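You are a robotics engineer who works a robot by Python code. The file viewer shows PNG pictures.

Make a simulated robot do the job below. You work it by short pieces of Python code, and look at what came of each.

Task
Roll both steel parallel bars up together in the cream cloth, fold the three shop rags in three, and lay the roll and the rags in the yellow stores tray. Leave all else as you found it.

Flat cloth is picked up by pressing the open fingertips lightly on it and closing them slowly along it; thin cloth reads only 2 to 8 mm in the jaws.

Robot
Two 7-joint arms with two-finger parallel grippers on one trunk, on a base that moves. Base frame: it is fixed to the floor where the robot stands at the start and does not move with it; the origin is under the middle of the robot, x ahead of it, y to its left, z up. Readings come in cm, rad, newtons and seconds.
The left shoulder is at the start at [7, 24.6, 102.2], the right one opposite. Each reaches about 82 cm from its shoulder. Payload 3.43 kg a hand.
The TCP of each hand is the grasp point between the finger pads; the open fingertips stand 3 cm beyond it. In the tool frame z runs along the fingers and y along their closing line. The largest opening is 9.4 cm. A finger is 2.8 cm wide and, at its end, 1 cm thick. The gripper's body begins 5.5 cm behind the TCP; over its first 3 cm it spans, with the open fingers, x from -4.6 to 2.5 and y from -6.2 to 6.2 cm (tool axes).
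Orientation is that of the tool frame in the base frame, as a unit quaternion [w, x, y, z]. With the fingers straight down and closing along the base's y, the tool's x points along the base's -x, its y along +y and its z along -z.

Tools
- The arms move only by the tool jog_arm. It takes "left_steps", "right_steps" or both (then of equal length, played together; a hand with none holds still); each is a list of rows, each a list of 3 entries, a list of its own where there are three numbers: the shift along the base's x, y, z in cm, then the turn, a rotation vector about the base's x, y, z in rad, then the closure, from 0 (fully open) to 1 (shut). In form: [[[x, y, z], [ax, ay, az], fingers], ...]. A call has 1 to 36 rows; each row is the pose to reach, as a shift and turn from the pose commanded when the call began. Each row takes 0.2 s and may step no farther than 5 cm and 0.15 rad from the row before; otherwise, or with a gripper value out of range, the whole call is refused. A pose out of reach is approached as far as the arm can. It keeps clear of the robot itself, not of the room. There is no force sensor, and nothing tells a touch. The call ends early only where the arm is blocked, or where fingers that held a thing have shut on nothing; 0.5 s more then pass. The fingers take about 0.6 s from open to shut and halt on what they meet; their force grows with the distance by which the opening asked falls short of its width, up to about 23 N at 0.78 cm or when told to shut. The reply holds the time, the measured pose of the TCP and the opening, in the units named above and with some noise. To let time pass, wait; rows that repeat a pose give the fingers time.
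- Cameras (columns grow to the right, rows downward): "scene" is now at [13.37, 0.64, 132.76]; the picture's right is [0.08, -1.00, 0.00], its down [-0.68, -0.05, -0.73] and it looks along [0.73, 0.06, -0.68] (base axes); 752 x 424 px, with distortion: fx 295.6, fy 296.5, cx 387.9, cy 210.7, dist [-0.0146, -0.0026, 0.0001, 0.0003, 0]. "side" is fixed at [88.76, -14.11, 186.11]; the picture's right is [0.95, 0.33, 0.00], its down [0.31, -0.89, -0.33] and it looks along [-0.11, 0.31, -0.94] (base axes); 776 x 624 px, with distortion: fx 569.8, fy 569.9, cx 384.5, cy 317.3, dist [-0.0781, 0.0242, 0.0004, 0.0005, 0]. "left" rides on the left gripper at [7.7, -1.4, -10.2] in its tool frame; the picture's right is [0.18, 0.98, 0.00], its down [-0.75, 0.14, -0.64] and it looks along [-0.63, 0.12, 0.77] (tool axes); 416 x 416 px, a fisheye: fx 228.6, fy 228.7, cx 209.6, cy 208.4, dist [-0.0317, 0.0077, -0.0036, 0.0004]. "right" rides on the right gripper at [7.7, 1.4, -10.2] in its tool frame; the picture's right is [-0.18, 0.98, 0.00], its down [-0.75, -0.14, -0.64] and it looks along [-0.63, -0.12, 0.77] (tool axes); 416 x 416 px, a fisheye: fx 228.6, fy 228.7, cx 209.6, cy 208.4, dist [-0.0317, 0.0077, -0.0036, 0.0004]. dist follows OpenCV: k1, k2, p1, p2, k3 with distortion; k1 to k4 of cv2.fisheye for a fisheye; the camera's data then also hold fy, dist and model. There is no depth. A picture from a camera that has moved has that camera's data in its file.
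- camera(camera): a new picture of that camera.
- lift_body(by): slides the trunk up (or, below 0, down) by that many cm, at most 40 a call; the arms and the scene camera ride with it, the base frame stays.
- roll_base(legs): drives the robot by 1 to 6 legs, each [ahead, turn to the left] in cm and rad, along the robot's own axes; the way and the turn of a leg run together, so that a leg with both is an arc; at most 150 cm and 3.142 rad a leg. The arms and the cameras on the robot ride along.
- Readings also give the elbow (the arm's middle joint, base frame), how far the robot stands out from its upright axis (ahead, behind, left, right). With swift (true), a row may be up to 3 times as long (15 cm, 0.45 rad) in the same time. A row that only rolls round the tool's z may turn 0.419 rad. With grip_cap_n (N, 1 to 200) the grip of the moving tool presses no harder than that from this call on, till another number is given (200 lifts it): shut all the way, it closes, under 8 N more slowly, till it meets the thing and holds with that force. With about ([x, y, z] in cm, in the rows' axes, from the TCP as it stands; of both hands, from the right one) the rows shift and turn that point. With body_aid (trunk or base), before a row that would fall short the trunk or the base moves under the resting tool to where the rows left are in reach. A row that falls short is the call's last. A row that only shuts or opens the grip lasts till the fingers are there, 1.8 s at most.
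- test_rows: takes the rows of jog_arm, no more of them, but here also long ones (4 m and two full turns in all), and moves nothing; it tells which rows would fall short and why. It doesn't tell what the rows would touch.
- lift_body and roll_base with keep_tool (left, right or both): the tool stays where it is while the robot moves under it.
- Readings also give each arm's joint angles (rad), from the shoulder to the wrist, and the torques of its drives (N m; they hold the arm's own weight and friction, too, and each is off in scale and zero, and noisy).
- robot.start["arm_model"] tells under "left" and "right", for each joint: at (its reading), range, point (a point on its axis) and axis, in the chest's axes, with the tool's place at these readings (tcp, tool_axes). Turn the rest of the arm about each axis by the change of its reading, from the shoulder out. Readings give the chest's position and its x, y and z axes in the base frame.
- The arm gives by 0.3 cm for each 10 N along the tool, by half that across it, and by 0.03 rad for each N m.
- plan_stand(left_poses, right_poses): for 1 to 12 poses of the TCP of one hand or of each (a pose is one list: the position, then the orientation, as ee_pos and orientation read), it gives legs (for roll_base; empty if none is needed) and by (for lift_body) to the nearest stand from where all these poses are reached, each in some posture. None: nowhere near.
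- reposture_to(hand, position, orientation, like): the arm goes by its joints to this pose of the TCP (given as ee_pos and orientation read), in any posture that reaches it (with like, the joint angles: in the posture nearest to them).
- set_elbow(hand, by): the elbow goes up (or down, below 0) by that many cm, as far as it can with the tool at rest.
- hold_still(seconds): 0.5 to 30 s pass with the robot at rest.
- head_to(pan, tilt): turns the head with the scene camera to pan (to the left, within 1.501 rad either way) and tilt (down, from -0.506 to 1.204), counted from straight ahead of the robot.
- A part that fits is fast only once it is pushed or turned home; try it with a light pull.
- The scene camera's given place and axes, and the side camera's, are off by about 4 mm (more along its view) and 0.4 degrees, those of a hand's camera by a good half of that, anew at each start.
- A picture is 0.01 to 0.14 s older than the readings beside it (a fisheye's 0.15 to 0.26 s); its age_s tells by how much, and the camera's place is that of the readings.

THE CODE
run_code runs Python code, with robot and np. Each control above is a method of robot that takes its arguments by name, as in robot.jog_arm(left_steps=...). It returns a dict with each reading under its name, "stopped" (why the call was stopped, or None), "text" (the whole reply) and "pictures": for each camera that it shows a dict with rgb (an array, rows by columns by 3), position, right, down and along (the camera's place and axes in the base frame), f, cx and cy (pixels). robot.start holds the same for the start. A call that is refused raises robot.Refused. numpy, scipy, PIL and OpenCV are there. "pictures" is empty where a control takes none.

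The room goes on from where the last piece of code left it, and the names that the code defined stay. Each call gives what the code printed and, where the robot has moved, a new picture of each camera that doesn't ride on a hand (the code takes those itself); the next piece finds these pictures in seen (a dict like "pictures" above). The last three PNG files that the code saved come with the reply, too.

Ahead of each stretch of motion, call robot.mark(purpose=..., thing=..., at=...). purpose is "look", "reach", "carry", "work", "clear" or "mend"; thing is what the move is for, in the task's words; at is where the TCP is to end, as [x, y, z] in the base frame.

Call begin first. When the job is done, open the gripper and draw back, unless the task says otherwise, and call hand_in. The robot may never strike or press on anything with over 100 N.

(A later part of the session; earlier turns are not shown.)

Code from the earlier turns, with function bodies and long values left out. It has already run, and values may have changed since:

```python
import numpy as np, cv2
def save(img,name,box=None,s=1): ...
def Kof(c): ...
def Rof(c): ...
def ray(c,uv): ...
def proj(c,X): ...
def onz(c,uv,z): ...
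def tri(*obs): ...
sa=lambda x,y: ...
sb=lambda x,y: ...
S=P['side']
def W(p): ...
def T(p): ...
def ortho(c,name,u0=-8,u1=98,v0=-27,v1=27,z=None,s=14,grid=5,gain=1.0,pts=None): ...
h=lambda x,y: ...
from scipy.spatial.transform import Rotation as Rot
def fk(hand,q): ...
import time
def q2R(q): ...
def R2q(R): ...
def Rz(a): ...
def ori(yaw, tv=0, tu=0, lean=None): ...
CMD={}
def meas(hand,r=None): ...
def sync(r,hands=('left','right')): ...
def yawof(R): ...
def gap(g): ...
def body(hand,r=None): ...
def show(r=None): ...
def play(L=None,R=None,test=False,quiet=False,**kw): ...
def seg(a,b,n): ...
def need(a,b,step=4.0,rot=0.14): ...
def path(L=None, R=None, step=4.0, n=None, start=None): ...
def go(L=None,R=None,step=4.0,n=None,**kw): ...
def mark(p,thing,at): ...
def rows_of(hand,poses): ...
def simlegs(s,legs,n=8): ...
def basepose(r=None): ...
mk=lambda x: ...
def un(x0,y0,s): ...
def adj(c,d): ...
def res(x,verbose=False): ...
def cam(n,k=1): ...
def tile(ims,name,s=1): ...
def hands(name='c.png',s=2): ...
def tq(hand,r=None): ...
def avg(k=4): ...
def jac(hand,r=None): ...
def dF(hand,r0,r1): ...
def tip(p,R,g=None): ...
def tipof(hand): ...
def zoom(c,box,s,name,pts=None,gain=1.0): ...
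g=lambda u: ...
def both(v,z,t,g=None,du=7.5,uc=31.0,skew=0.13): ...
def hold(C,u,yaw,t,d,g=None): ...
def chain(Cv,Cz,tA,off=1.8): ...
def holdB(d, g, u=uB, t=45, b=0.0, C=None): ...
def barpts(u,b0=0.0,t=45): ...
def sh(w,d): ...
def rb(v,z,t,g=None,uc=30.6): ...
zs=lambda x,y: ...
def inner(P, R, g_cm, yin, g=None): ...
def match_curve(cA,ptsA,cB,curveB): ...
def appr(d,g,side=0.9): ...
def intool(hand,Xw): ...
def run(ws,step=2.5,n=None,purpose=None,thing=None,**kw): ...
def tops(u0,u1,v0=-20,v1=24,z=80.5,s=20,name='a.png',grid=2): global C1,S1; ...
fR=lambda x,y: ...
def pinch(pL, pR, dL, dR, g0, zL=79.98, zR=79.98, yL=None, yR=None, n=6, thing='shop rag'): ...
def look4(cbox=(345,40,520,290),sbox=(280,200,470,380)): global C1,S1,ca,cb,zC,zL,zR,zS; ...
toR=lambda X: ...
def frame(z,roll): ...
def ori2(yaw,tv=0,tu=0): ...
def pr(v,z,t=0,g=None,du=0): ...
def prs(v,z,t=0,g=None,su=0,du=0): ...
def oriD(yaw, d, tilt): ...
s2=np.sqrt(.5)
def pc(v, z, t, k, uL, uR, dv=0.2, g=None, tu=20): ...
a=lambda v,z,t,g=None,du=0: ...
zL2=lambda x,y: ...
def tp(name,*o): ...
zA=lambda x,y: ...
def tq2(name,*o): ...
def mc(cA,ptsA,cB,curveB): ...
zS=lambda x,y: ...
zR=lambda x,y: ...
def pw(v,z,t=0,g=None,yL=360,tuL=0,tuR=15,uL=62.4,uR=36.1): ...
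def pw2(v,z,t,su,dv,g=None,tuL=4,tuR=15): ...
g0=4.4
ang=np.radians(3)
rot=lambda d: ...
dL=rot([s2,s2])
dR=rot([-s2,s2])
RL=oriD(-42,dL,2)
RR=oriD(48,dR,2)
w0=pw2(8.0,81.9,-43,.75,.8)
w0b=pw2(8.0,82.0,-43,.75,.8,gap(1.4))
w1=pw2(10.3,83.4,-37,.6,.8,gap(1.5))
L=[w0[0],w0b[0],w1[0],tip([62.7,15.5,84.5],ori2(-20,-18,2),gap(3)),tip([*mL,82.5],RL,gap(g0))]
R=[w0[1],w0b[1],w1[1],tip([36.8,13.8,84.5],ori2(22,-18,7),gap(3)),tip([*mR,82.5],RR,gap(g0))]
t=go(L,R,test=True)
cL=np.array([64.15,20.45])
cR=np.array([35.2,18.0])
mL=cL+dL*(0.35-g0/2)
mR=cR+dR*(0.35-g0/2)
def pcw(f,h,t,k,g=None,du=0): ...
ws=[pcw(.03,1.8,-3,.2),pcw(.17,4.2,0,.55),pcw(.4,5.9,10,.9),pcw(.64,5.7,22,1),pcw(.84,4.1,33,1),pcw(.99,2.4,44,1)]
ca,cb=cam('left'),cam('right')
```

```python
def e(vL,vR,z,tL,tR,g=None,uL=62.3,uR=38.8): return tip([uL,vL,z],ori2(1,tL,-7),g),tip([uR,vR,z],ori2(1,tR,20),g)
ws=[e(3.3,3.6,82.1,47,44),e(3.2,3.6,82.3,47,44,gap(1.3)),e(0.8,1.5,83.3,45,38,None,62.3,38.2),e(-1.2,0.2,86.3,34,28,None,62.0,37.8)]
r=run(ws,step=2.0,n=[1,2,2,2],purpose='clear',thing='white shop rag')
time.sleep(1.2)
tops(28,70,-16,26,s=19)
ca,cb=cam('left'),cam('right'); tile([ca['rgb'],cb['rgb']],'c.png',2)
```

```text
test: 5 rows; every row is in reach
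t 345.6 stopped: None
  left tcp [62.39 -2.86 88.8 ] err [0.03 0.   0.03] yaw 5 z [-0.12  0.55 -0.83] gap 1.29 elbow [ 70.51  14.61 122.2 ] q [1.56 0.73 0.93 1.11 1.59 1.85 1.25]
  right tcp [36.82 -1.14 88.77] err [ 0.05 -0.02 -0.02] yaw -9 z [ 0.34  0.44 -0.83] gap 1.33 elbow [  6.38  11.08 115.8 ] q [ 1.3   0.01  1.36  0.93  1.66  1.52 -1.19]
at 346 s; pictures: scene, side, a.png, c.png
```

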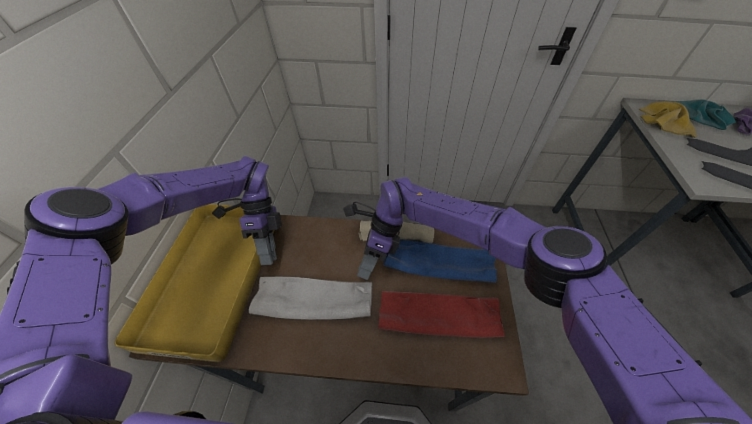

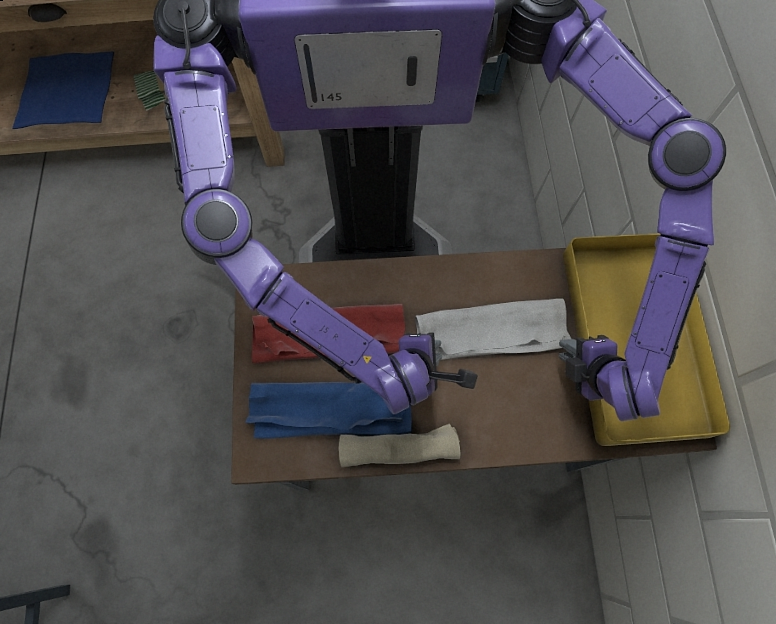

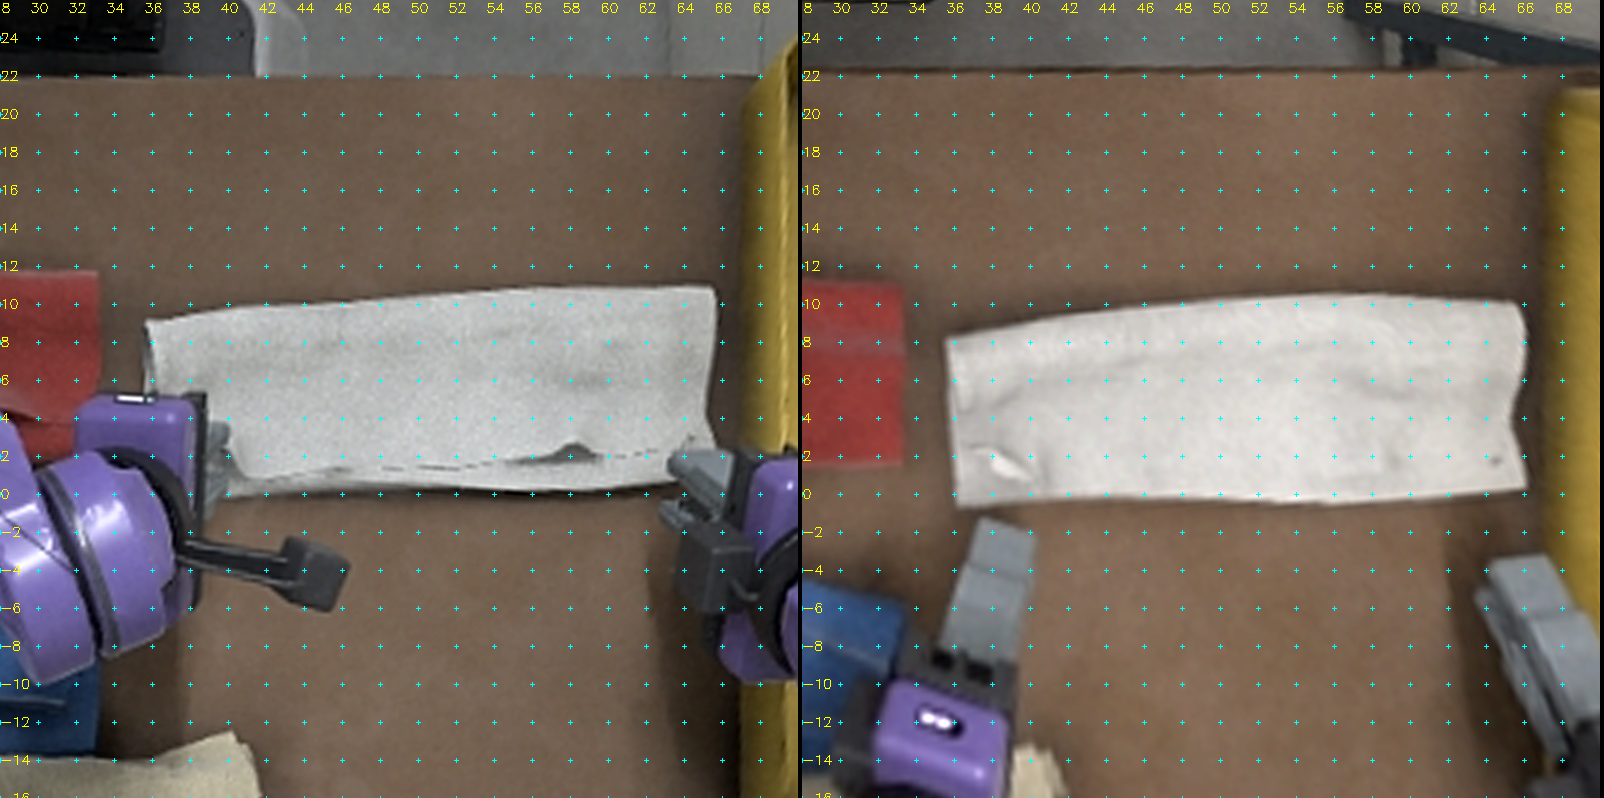

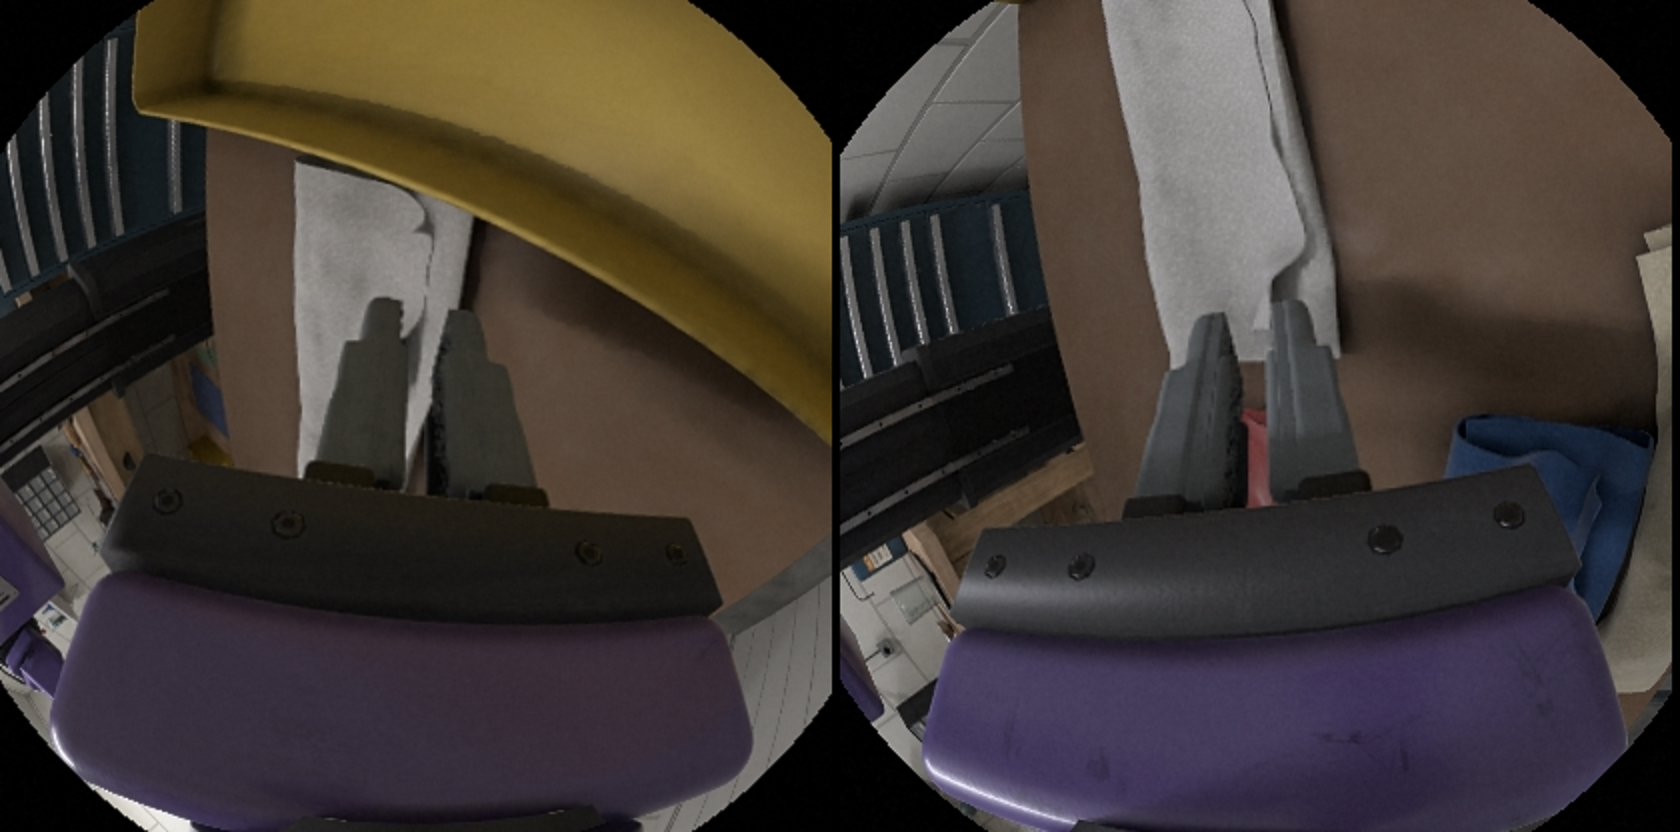

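```python
C1=cam('scene',4); S1=cam('side',3)
tile([ortho(S,None,63,94,-24,26,z=86,s=18,grid=2,gain=1.3),ortho(S,None,63,94,-24,26,z=80.4,s=18,grid=2,gain=1.3)],'a.png')
tile([zoom(S,(555,222,740,455),4,None,gain=1.4),zoom(C1,(105,195,290,370),4,None,gain=1.7)],'b.png')
ca=cam('left',2)
tile([ortho(ca,None,63,94,-24,26,z=86,s=18,grid=2,gain=1.3),ortho(ca,None,63,94,-24,26,z=80.4,s=18,grid=2,gain=1.3)],'c.png')
```

```text
at 346 s; pictures: a.png, b.png, c.png
```

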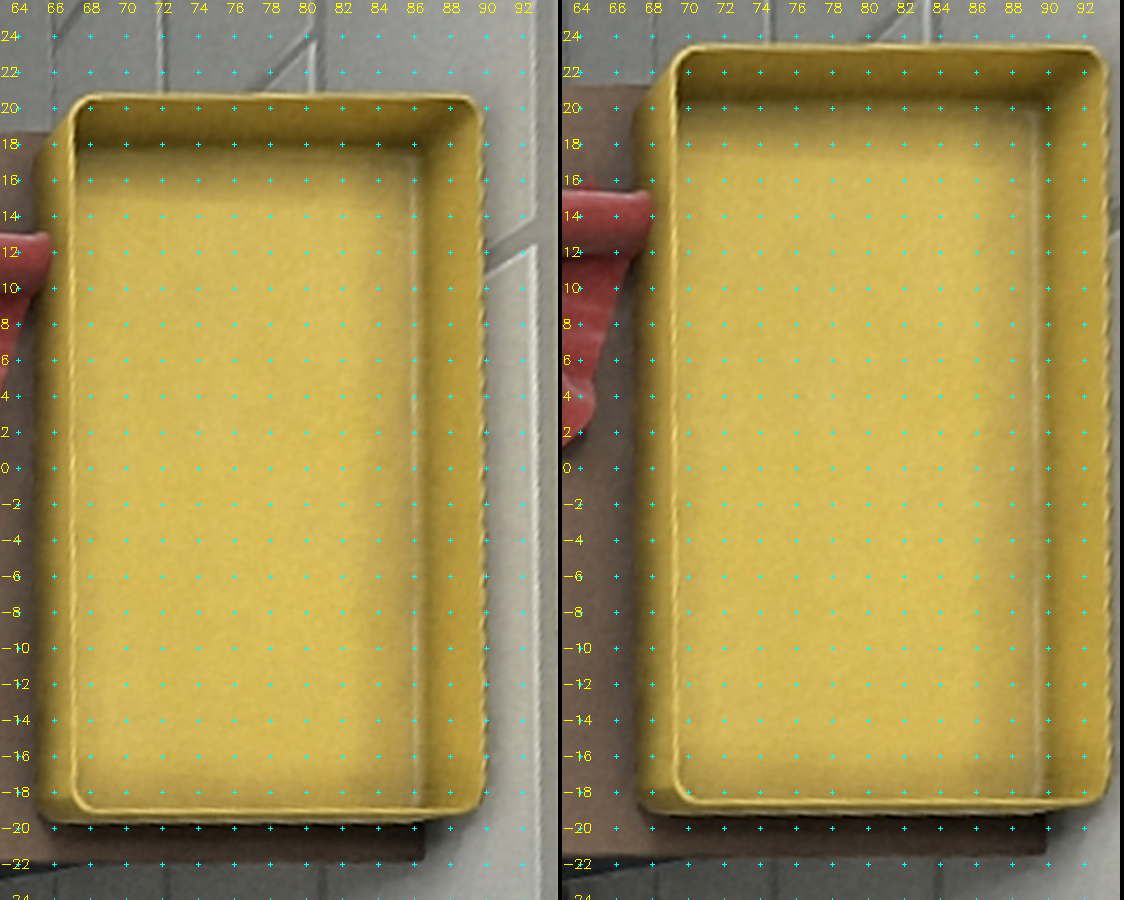

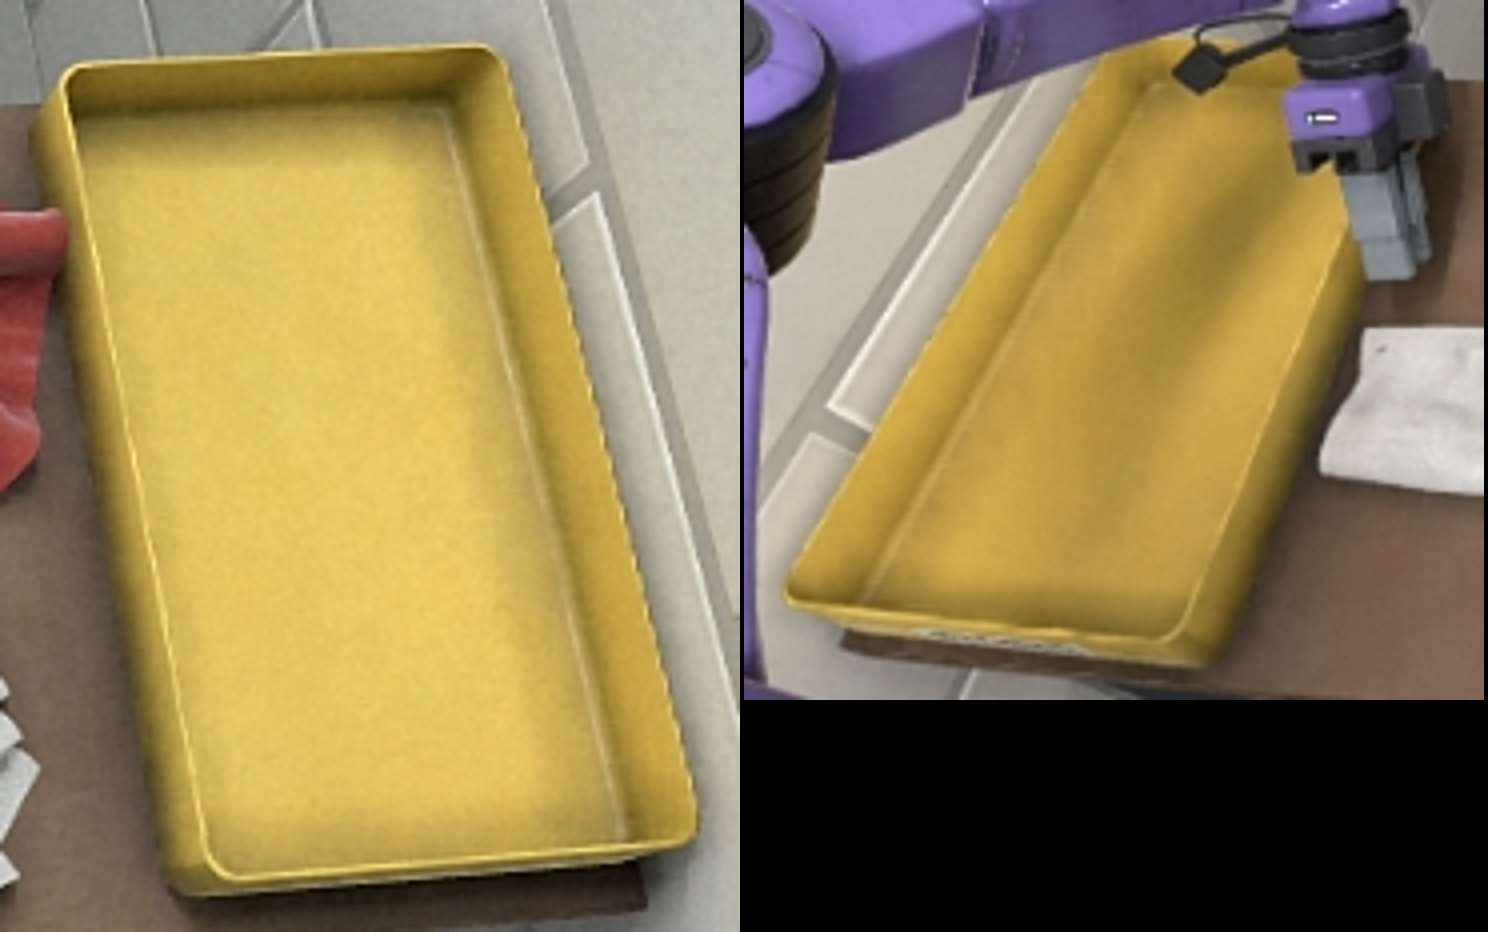

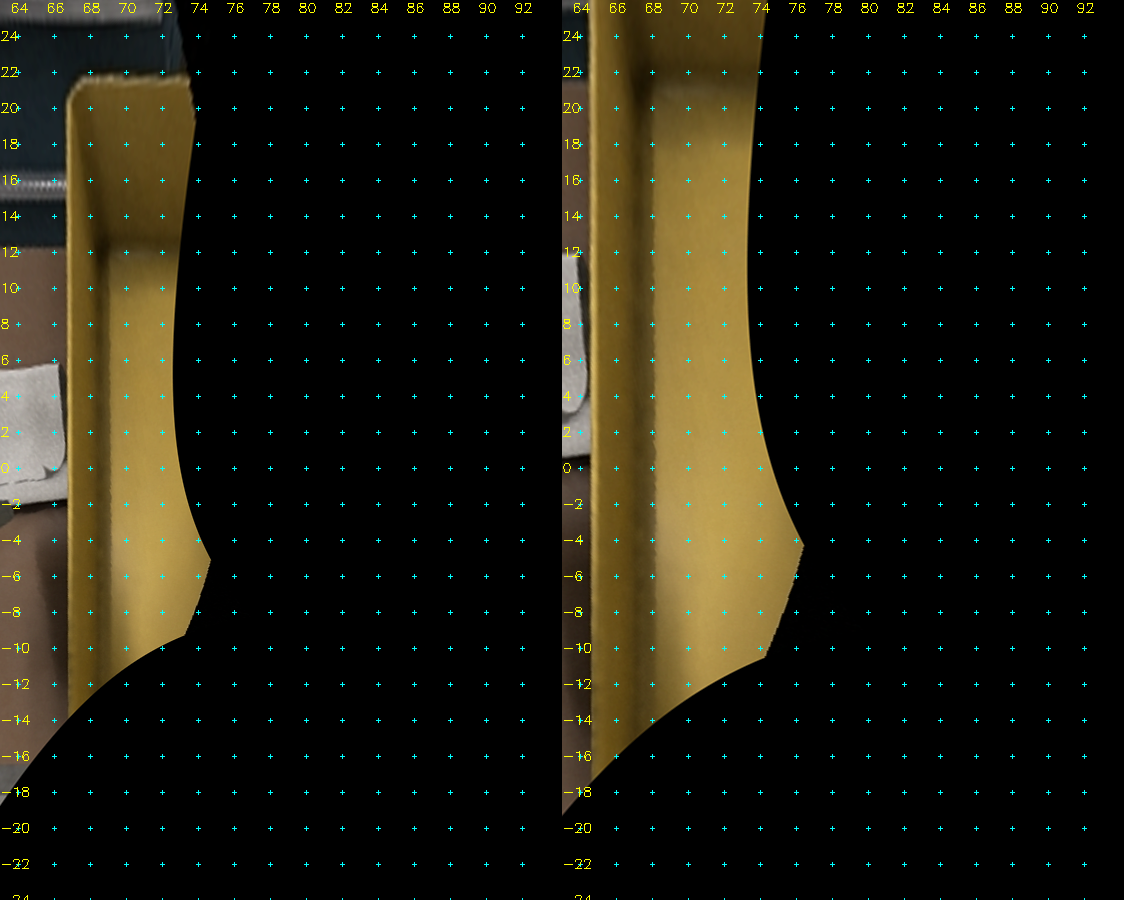

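```python
g0=4.6; aB=np.radians(-3.5); eB=np.array([np.cos(aB),np.sin(aB)])
RL=oriD(-90+np.degrees(aB),eB,5.5); RR=oriD(90+np.degrees(aB),-eB,5.5)
cL=np.array([33.3,-9.4]); cR=np.array([3.0,-7.6])
mL=cL+eB*(0.4-g0/2); mR=cR-eB*(0.4-g0/2)
L=[tip([47,-5,88],ori2(-45,16,-4),gap(3)),tip([*mL,84.5],RL,gap(g0))]
R=[tip([21,-3.5,88],ori2(42,14,10),gap(3)),tip([*mR,84.5],RR,gap(g0))]
t=go(L,R,test=True)
if 'every row' in t['text']:
    mark('reach','blue shop rag',R[-1][0]); r=go(L,R,step=3.5); time.sleep(.6)
    ca,cb=cam('left',3),cam('right',3)
    tile([ortho(ca,None,22,37,-16,-1,z=80.9,s=45,grid=1,gain=1.8),ortho(cb,None,0,15,-16,-1,z=80.9,s=45,grid=1,gain=1.8)],'c.png')
    tile([np.clip(ca['rgb']*1.5,0,255).astype(np.uint8),np.clip(cb['rgb']*1.5,0,255).astype(np.uint8)],'b.png',2)
    tops(-2,40,-22,20,s=19)
```

```text
test: 14 rows; every row is in reach
t 349.2 stopped: None
  left tcp [31.65 -9.25 87.56] err [-0.04  0.05  0.07] yaw -93 z [-0.1   0.01 -1.  ] gap 4.7 elbow [ 57.28   9.41 120.9 ] q [1.5  0.24 1.13 1.23 1.39 1.22 0.57]
  right tcp [ 4.66 -7.69 87.5 ] err [0.05 0.01 0.01] yaw 86 z [ 0.09 -0.01 -1.  ] gap 4.62 elbow [-14.42  16.53 122.3 ] q [ 1.55  0.77  1.09  1.51  1.33  1.18 -2.72]
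at 349 s; pictures: scene, side, c.png, b.png, a.png
```

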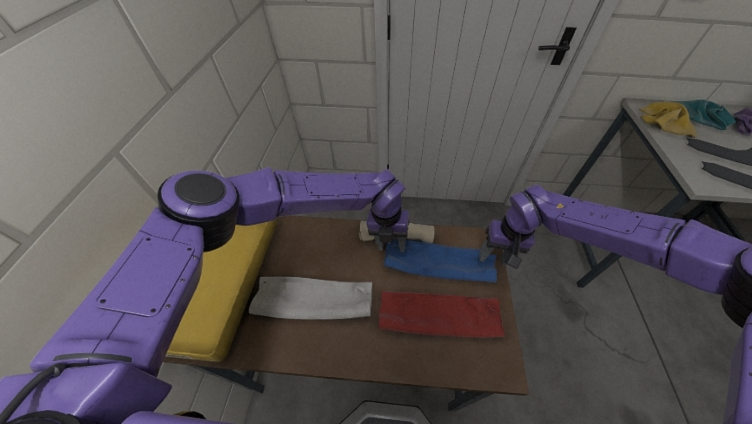

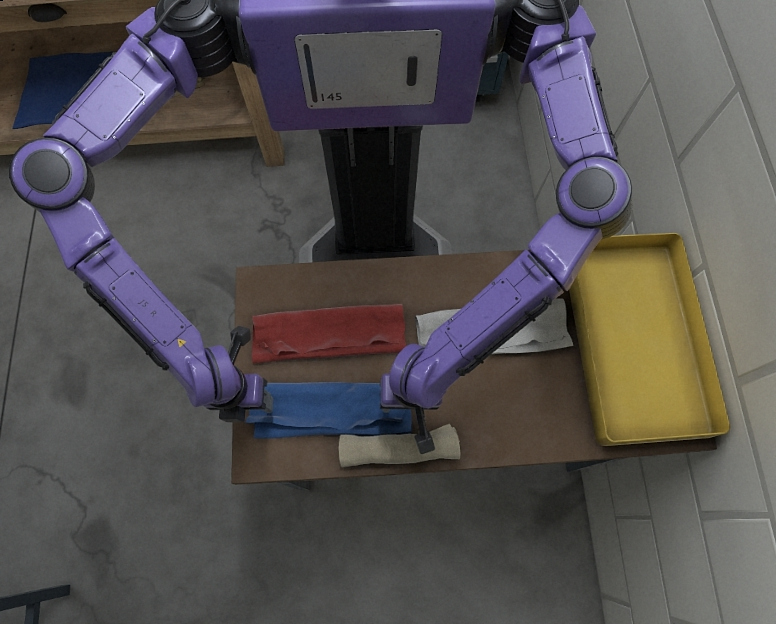

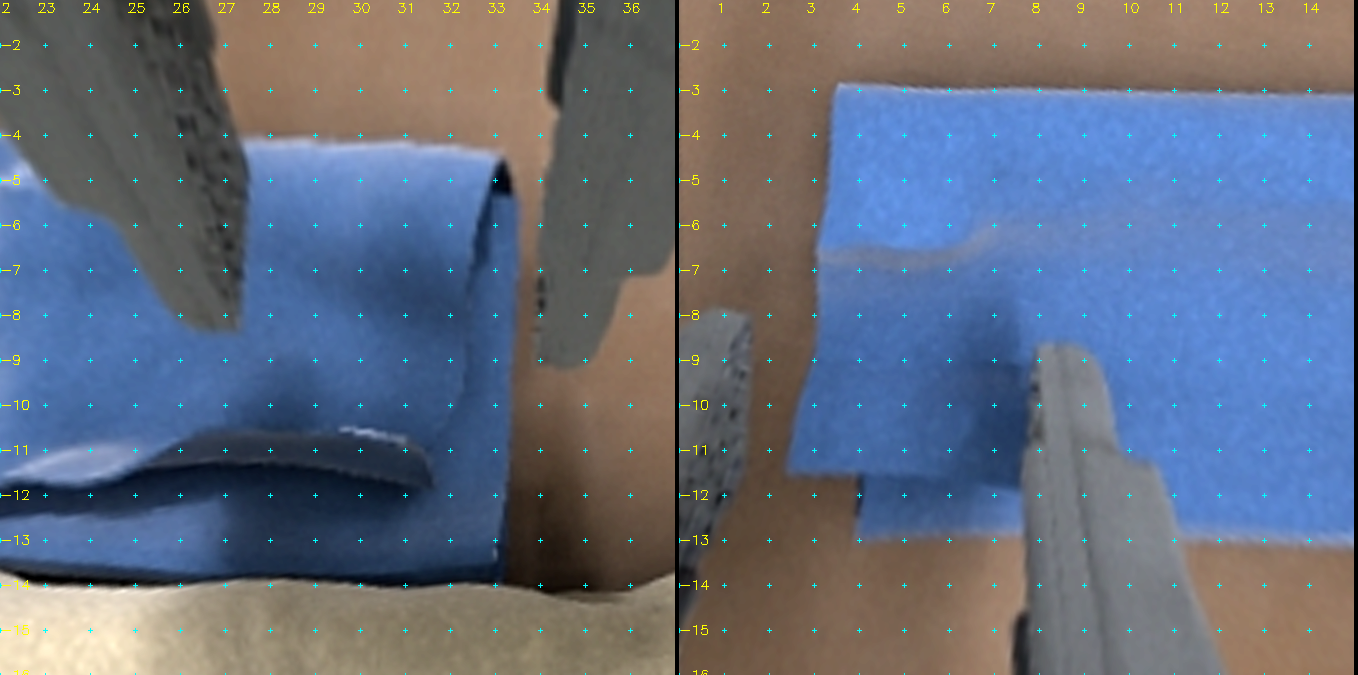

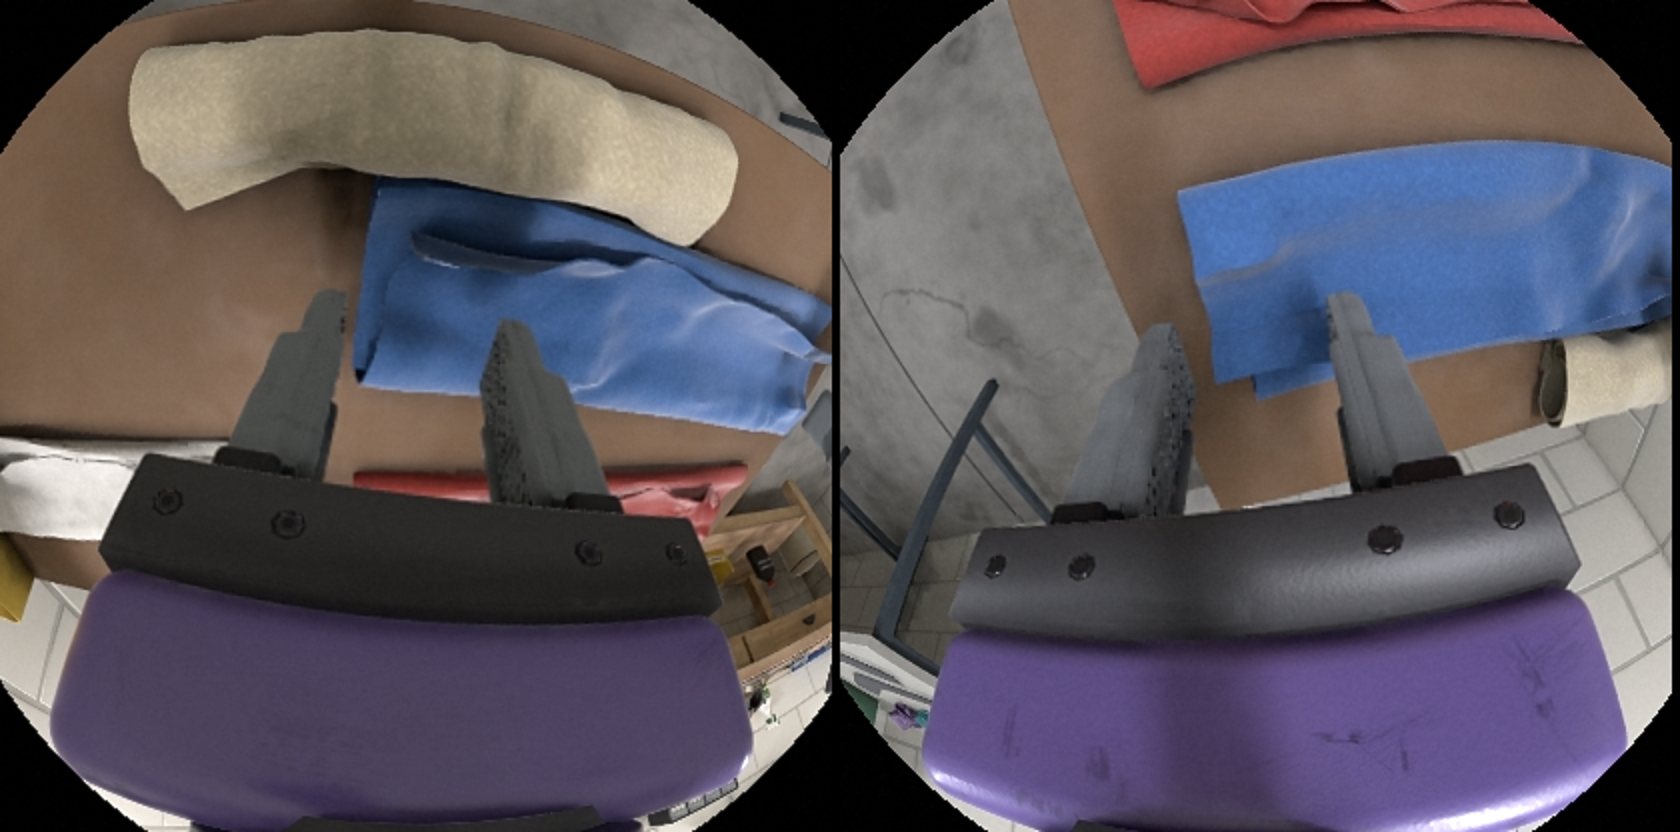

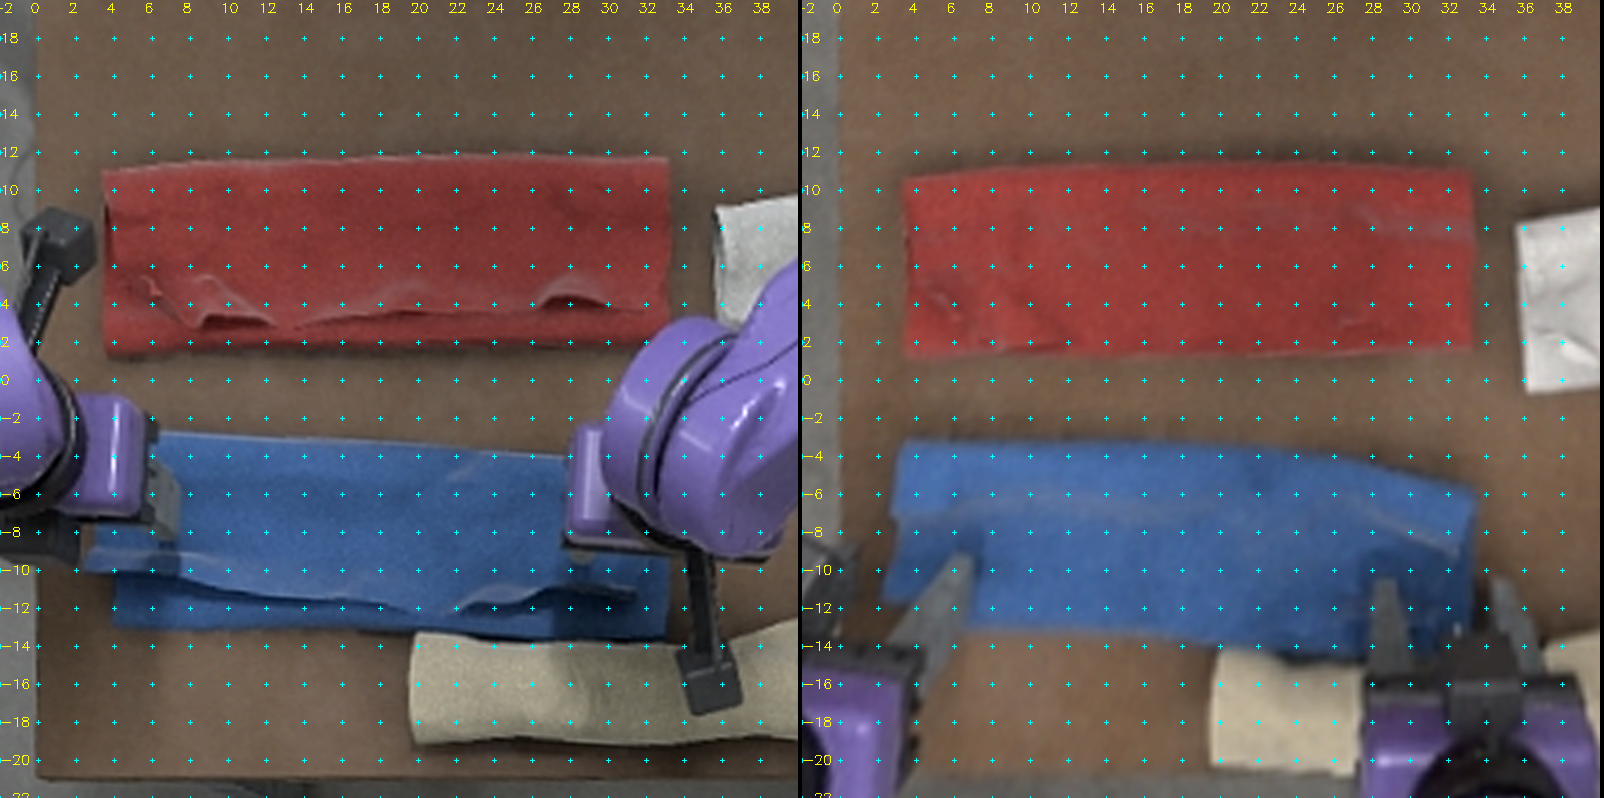

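```python
def endpose(Pi,d,yaw,g,t,cl=None):
    # Pi: inner pad edge; d: outward unit (u,v); leans outward by t deg
    R=oriD(yaw,d,t); y=R[:,1]*np.sign(R[:2,1]@d)
    return tip(np.array(Pi,float)+y*g/2,R,gap(g) if cl is None else cl)
def tl(g): return min(16,np.degrees(np.arcsin(.45/(g+.5))))
def closing(Pi,d,yaw,g0,n=9,slide=0):
    out=[]
    for i,g in enumerate(np.linspace(g0,0.7,n+1)[1:]):
        out.append(endpose(np.array(Pi)+np.r_[d,0]*slide*(i+1)/n,d,yaw,g,tl(g)))
    out.append((out[-1][0],out[-1][1],1.0)); out.append(out[-1]); return out
g0=4.8; yB=-92.
eB=np.array([np.cos(np.radians(-2)),np.sin(np.radians(-2))])
PiL=np.array([29.0,-8.5,80.32]); PiR=np.array([7.6,-7.6,80.32]); up=lambda p,h:np.array(p)+[0,0,h]
RRn=endpose(up(PiR,3.2),-eB,yB,g0,tl(g0)); LLn=endpose(up(PiL,3.2),eB,yB,g0,tl(g0))
p0=CMD['right'][0]
R=[(p0+(RRn[0]-p0)*k,oriD(86.5+(yB-86.5)*k,-eB,5.3),gap(g0)) for k in (1/3,2/3)]+[RRn,endpose(up(PiR,1.2),-eB,yB,g0,tl(g0))]
L=[None,None,LLn,endpose(up(PiL,1.2),eB,yB,g0,tl(g0))]
t=go(L,R,test=True)
```

```text
test: 25 rows; every row is in reach
at 349 s; pictures: scene, side
```

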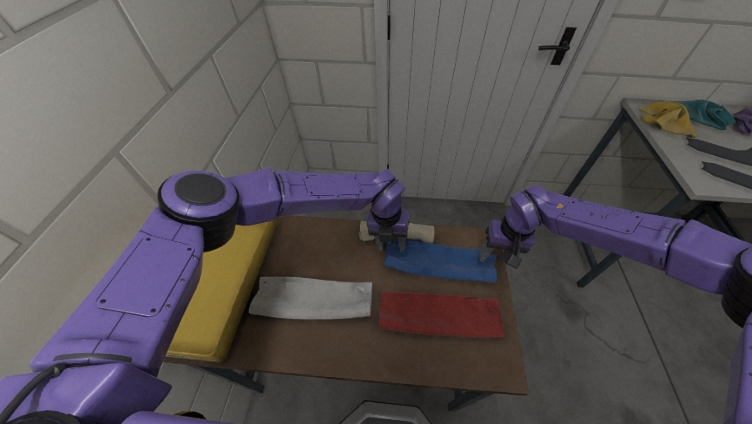

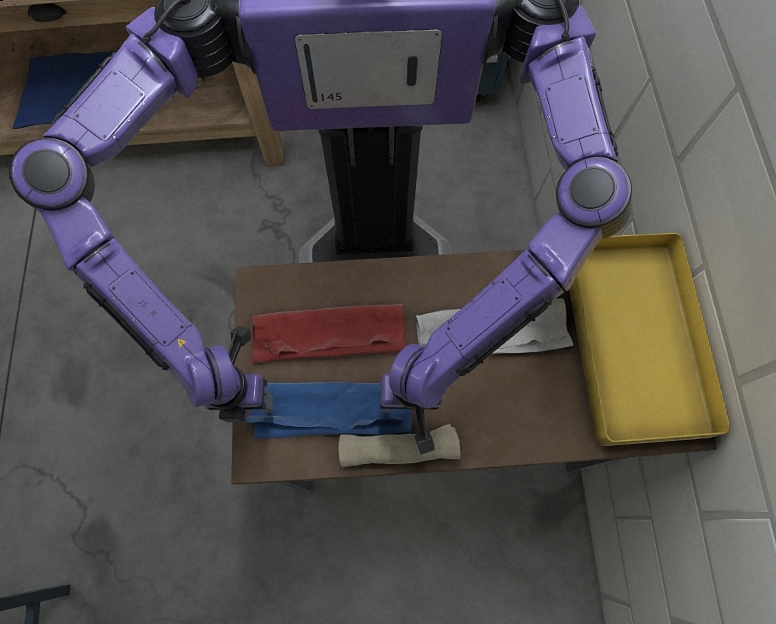

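```python
p0,R0,_=CMD['right']; tot=np.radians(178.5)
rowsR=[(p0+(RRn[0]-p0)*i/8,R0@Rz(tot*i/8),gap(g0)) for i in range(1,9)]
print(np.degrees(Rot.from_matrix(rowsR[-1][1]@RRn[1].T).magnitude()))
pl0=CMD['left'][0]; rowsL=[(pl0+(LLn[0]-pl0)*i/8,CMD['left'][1],gap(g0)) for i in range(1,9)]
Lr,Rr=path([endpose(up(PiL,1.0),eB,yB,g0,tl(g0))],[endpose(up(PiR,1.0),-eB,yB,g0,tl(g0))],1.5,start={'left':rowsL[-1],'right':rowsR[-1]})
mark('reach','blue shop rag',Rr[-1][0]); r=play(rowsL+Lr,rowsR+Rr,quiet=True); r0=r
L=[endpose(PiL,eB,yB,g0,tl(g0))]; R=[endpose(PiR,-eB,yB,g0,tl(g0))]
cl,cr=closing(PiL,eB,yB,g0),closing(PiR,-eB,yB,g0)
mark('work','blue shop rag',cr[-1][0]); r1=go(L,R,n=[2]); print(dF('left',r0,r1),dF('right',r0,r1))
r=play(cl,cr); print(dF('left',r0,r),dF('right',r0,r)); time.sleep(.5)
ca,cb=cam('left',2),cam('right',2)
tile([zoom(ca,(90,50,330,260),3.4,None,gain=1.8),zoom(cb,(90,50,330,260),3.4,None,gain=1.8)],'b.png')
tops(-2,40,-22,20,s=19)
```

```text
0.6438099472468058
t 352.3 stopped: None
  left tcp [31.6  -8.54 83.3 ] err [-0.04  0.05  0.19] yaw -92 z [-0.08  0.   -1.  ] gap 4.7 elbow [ 56.23   9.74 118.4 ] q [1.41 0.2  1.11 1.16 1.36 1.17 0.61]
  right tcp [ 4.89 -7.54 83.28] err [-0.06 -0.03  0.17] yaw -92 z [ 0.09 -0.   -1.  ] gap 4.62 elbow [-13.82  16.93 117.7 ] q [1.32 0.75 1.28 1.42 1.19 1.22 0.37]
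[ 0.71 -0.54  2.56] [-0.17 -1.5   2.59]
t 360.0 stopped: None
  left tcp [30.11 -8.43 83.26] err [-0.05  0.11  0.15] yaw -92 z [-0.28  0.01 -0.96] gap 0.44 elbow [ 58.56  10.39 116.7 ] q [1.34 0.29 1.22 1.2  1.44 1.03 0.55]
  right tcp [ 6.43 -7.46 83.27] err [-0.01  0.1   0.16] yaw -92 z [ 0.28 -0.01 -0.96] gap 0.85 elbow [-14.71  18.17 116.5 ] q [1.24 0.79 1.38 1.4  1.36 1.12 0.25]
[ 1.18 -2.23  0.66] [-1.81  1.67  2.85]
at 360 s; pictures: scene, side, b.png, a.png
```

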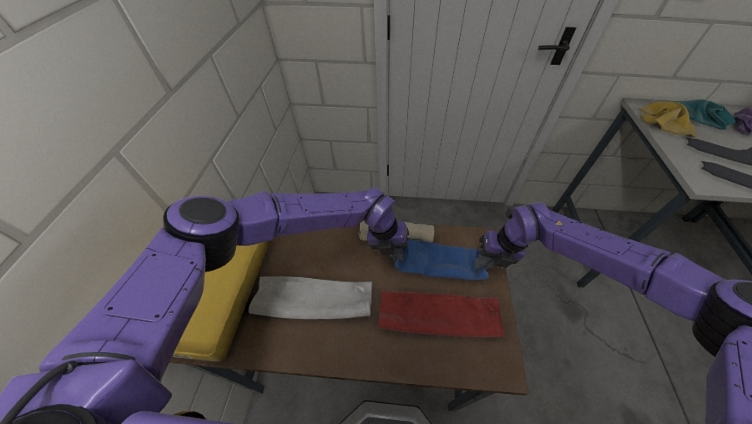

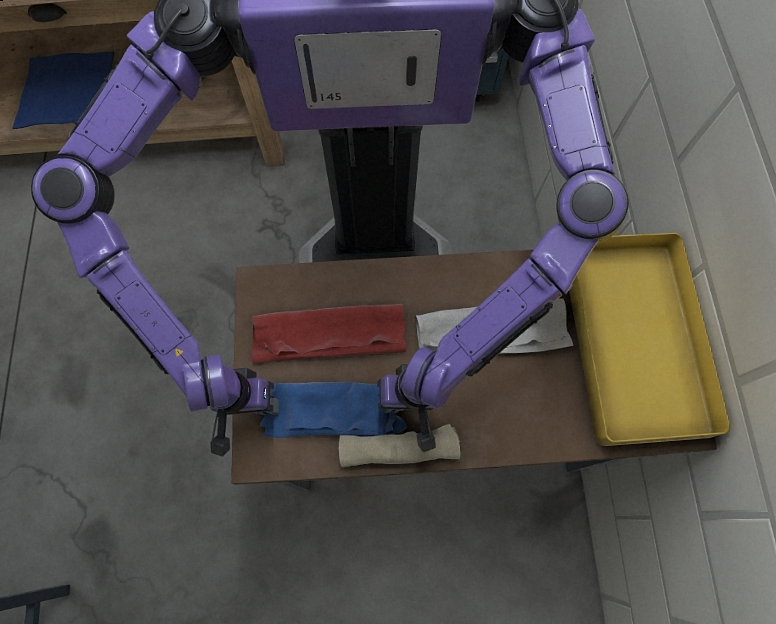

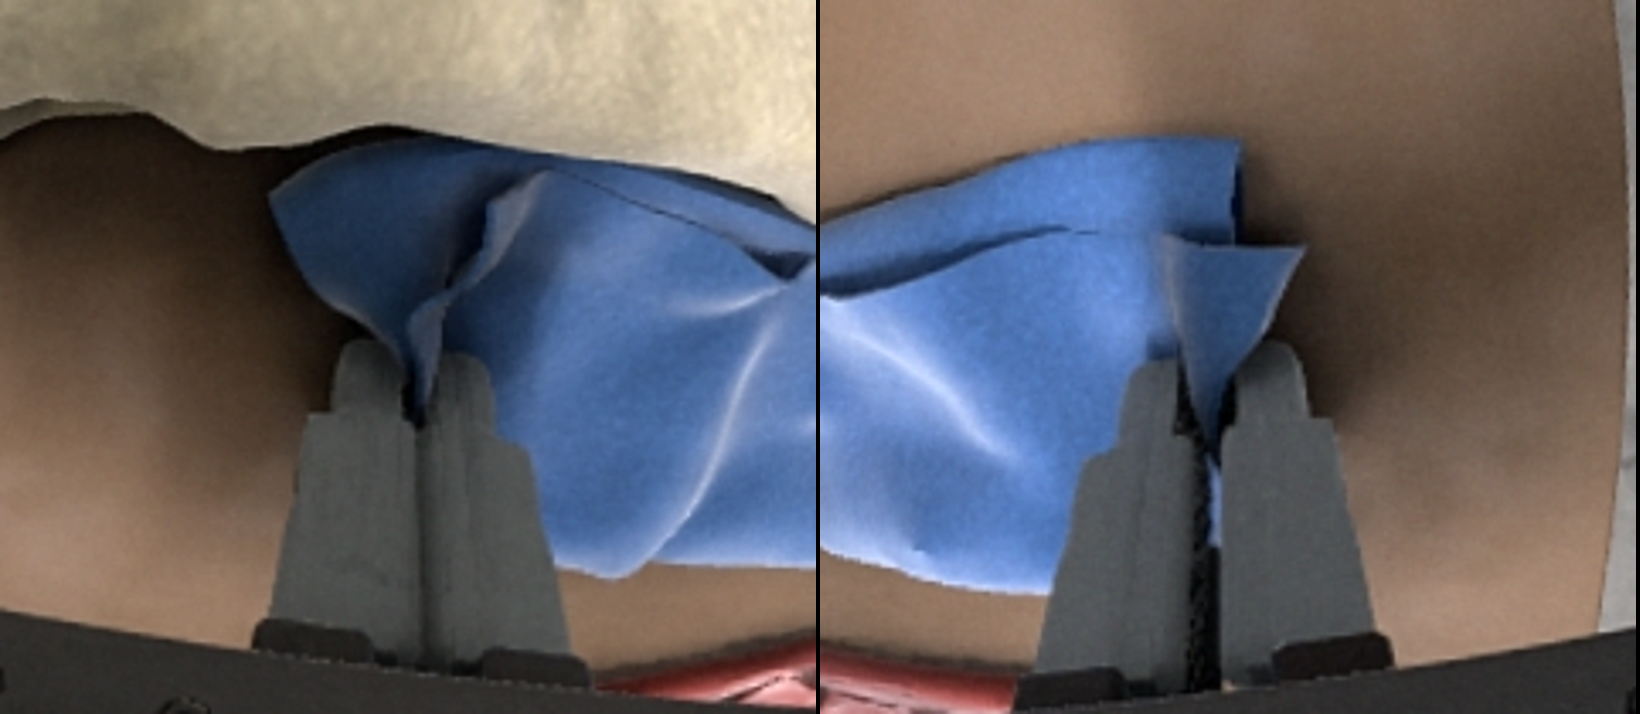

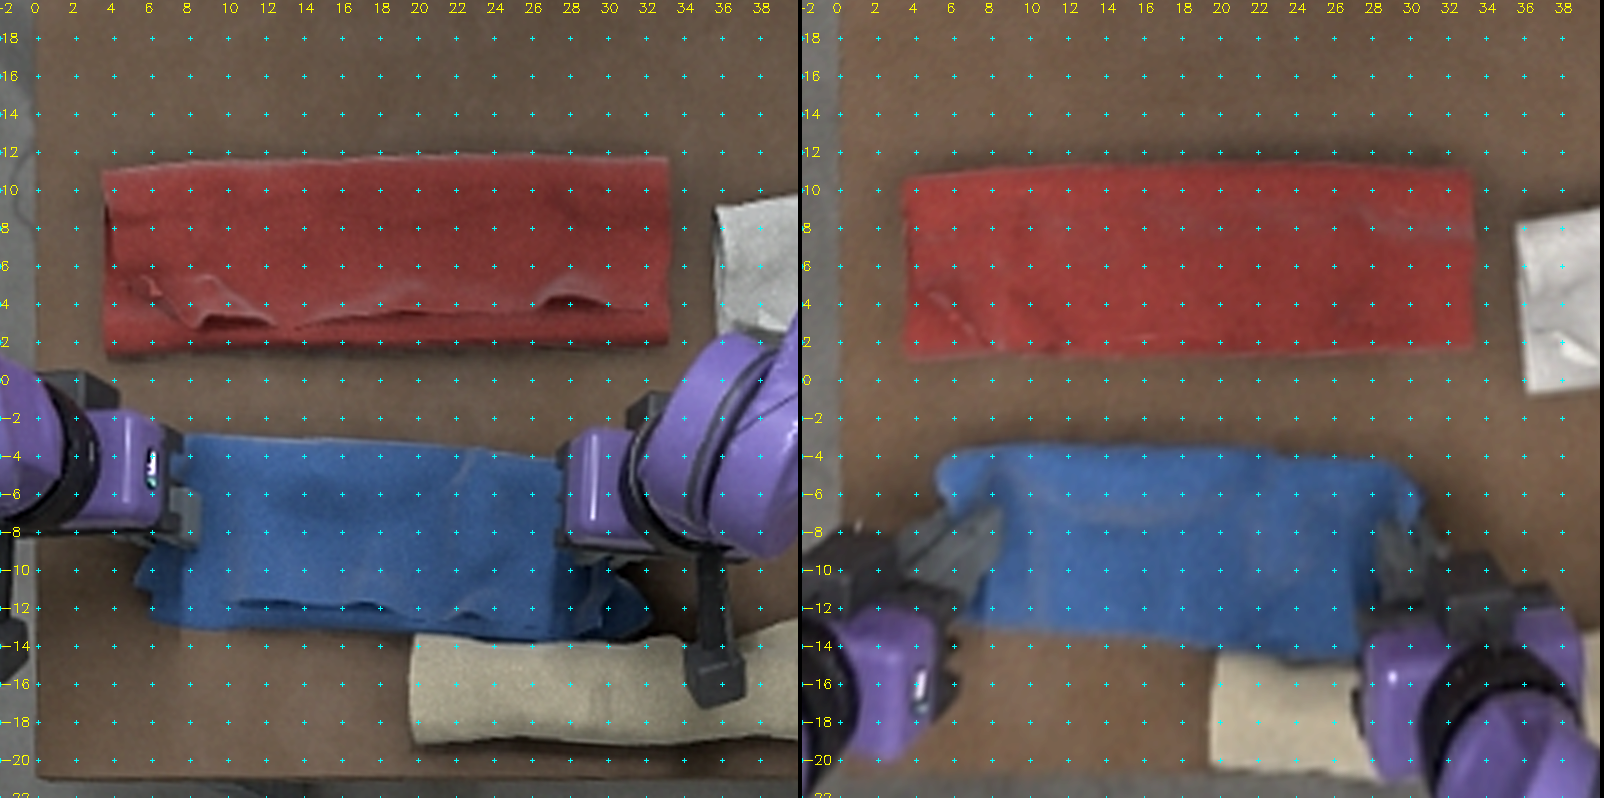

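```python
def sp(c,a,hd,t,g=None,tR=None):
    # strip pose: centre of the two tips, direction a (deg) from right to left hand, half spacing, outward lean
    e=np.array([np.cos(np.radians(a)),np.sin(np.radians(a))]); c=np.array(c,float)
    return tip(c+np.r_[e,0]*hd,oriD(a-90,e,t),g),tip(c-np.r_[e,0]*hd,oriD(a-90,-e,t if tR is None else tR),g)
tl_=CMD['left'][0]+3*CMD['left'][1][:,2]; tr_=CMD['right'][0]+3*CMD['right'][1][:,2]; print(tl_,tr_)
c0=(tl_+tr_)/2; hd=np.linalg.norm(tl_-tr_)/2; a0=np.degrees(np.arctan2(*(tl_-tr_)[1::-1])); print(c0,hd,a0)
ws=[sp(c0+[0,.3,3],a0,hd-.05,22),sp(c0+[0.5,3,8.5],a0+2,hd-.1,28),sp([20,0.5,93],6,hd-.1,30)]
r=run(ws,step=2.5,purpose='carry',thing='blue shop rag'); time.sleep(.6)
ca,cb=cam('left',2),cam('right',2); C1=cam('scene',2); S1=cam('side',2)
tile([np.clip(ca['rgb']*1.4,0,255).astype(np.uint8),np.clip(cb['rgb']*1.4,0,255).astype(np.uint8)],'b.png',2)
tile([zoom(C1,(350,200,550,340),4,None,gain=1.7),zoom(S1,(220,270,440,420),3.7,None,gain=1.5)],'a.png')
```

```text
[29.34 -8.51 80.22] [ 7.26 -7.59 80.22]
[18.3  -8.05 80.22] 11.045891750889815 -2.3957828746753003
test: 5 rows; every row is in reach
t 362.4 stopped: None
  left tcp [32.37  1.89 95.63] err [-0.01  0.09  0.03] yaw -84 z [-0.5  -0.05 -0.86] gap 0.44 elbow [ 71.53  15.48 121.4 ] q [1.48 0.79 1.31 2.   1.27 0.93 1.04]
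  right tcp [ 7.61 -0.79 95.6 ] err [-0.02  0.01  0.  ] yaw -84 z [ 0.5   0.05 -0.86] gap 0.33 elbow [-20.89  24.66 120.4 ] q [1.32 1.13 1.52 1.83 1.53 1.25 0.08]
at 363 s; pictures: scene, side, b.png, a.png
```

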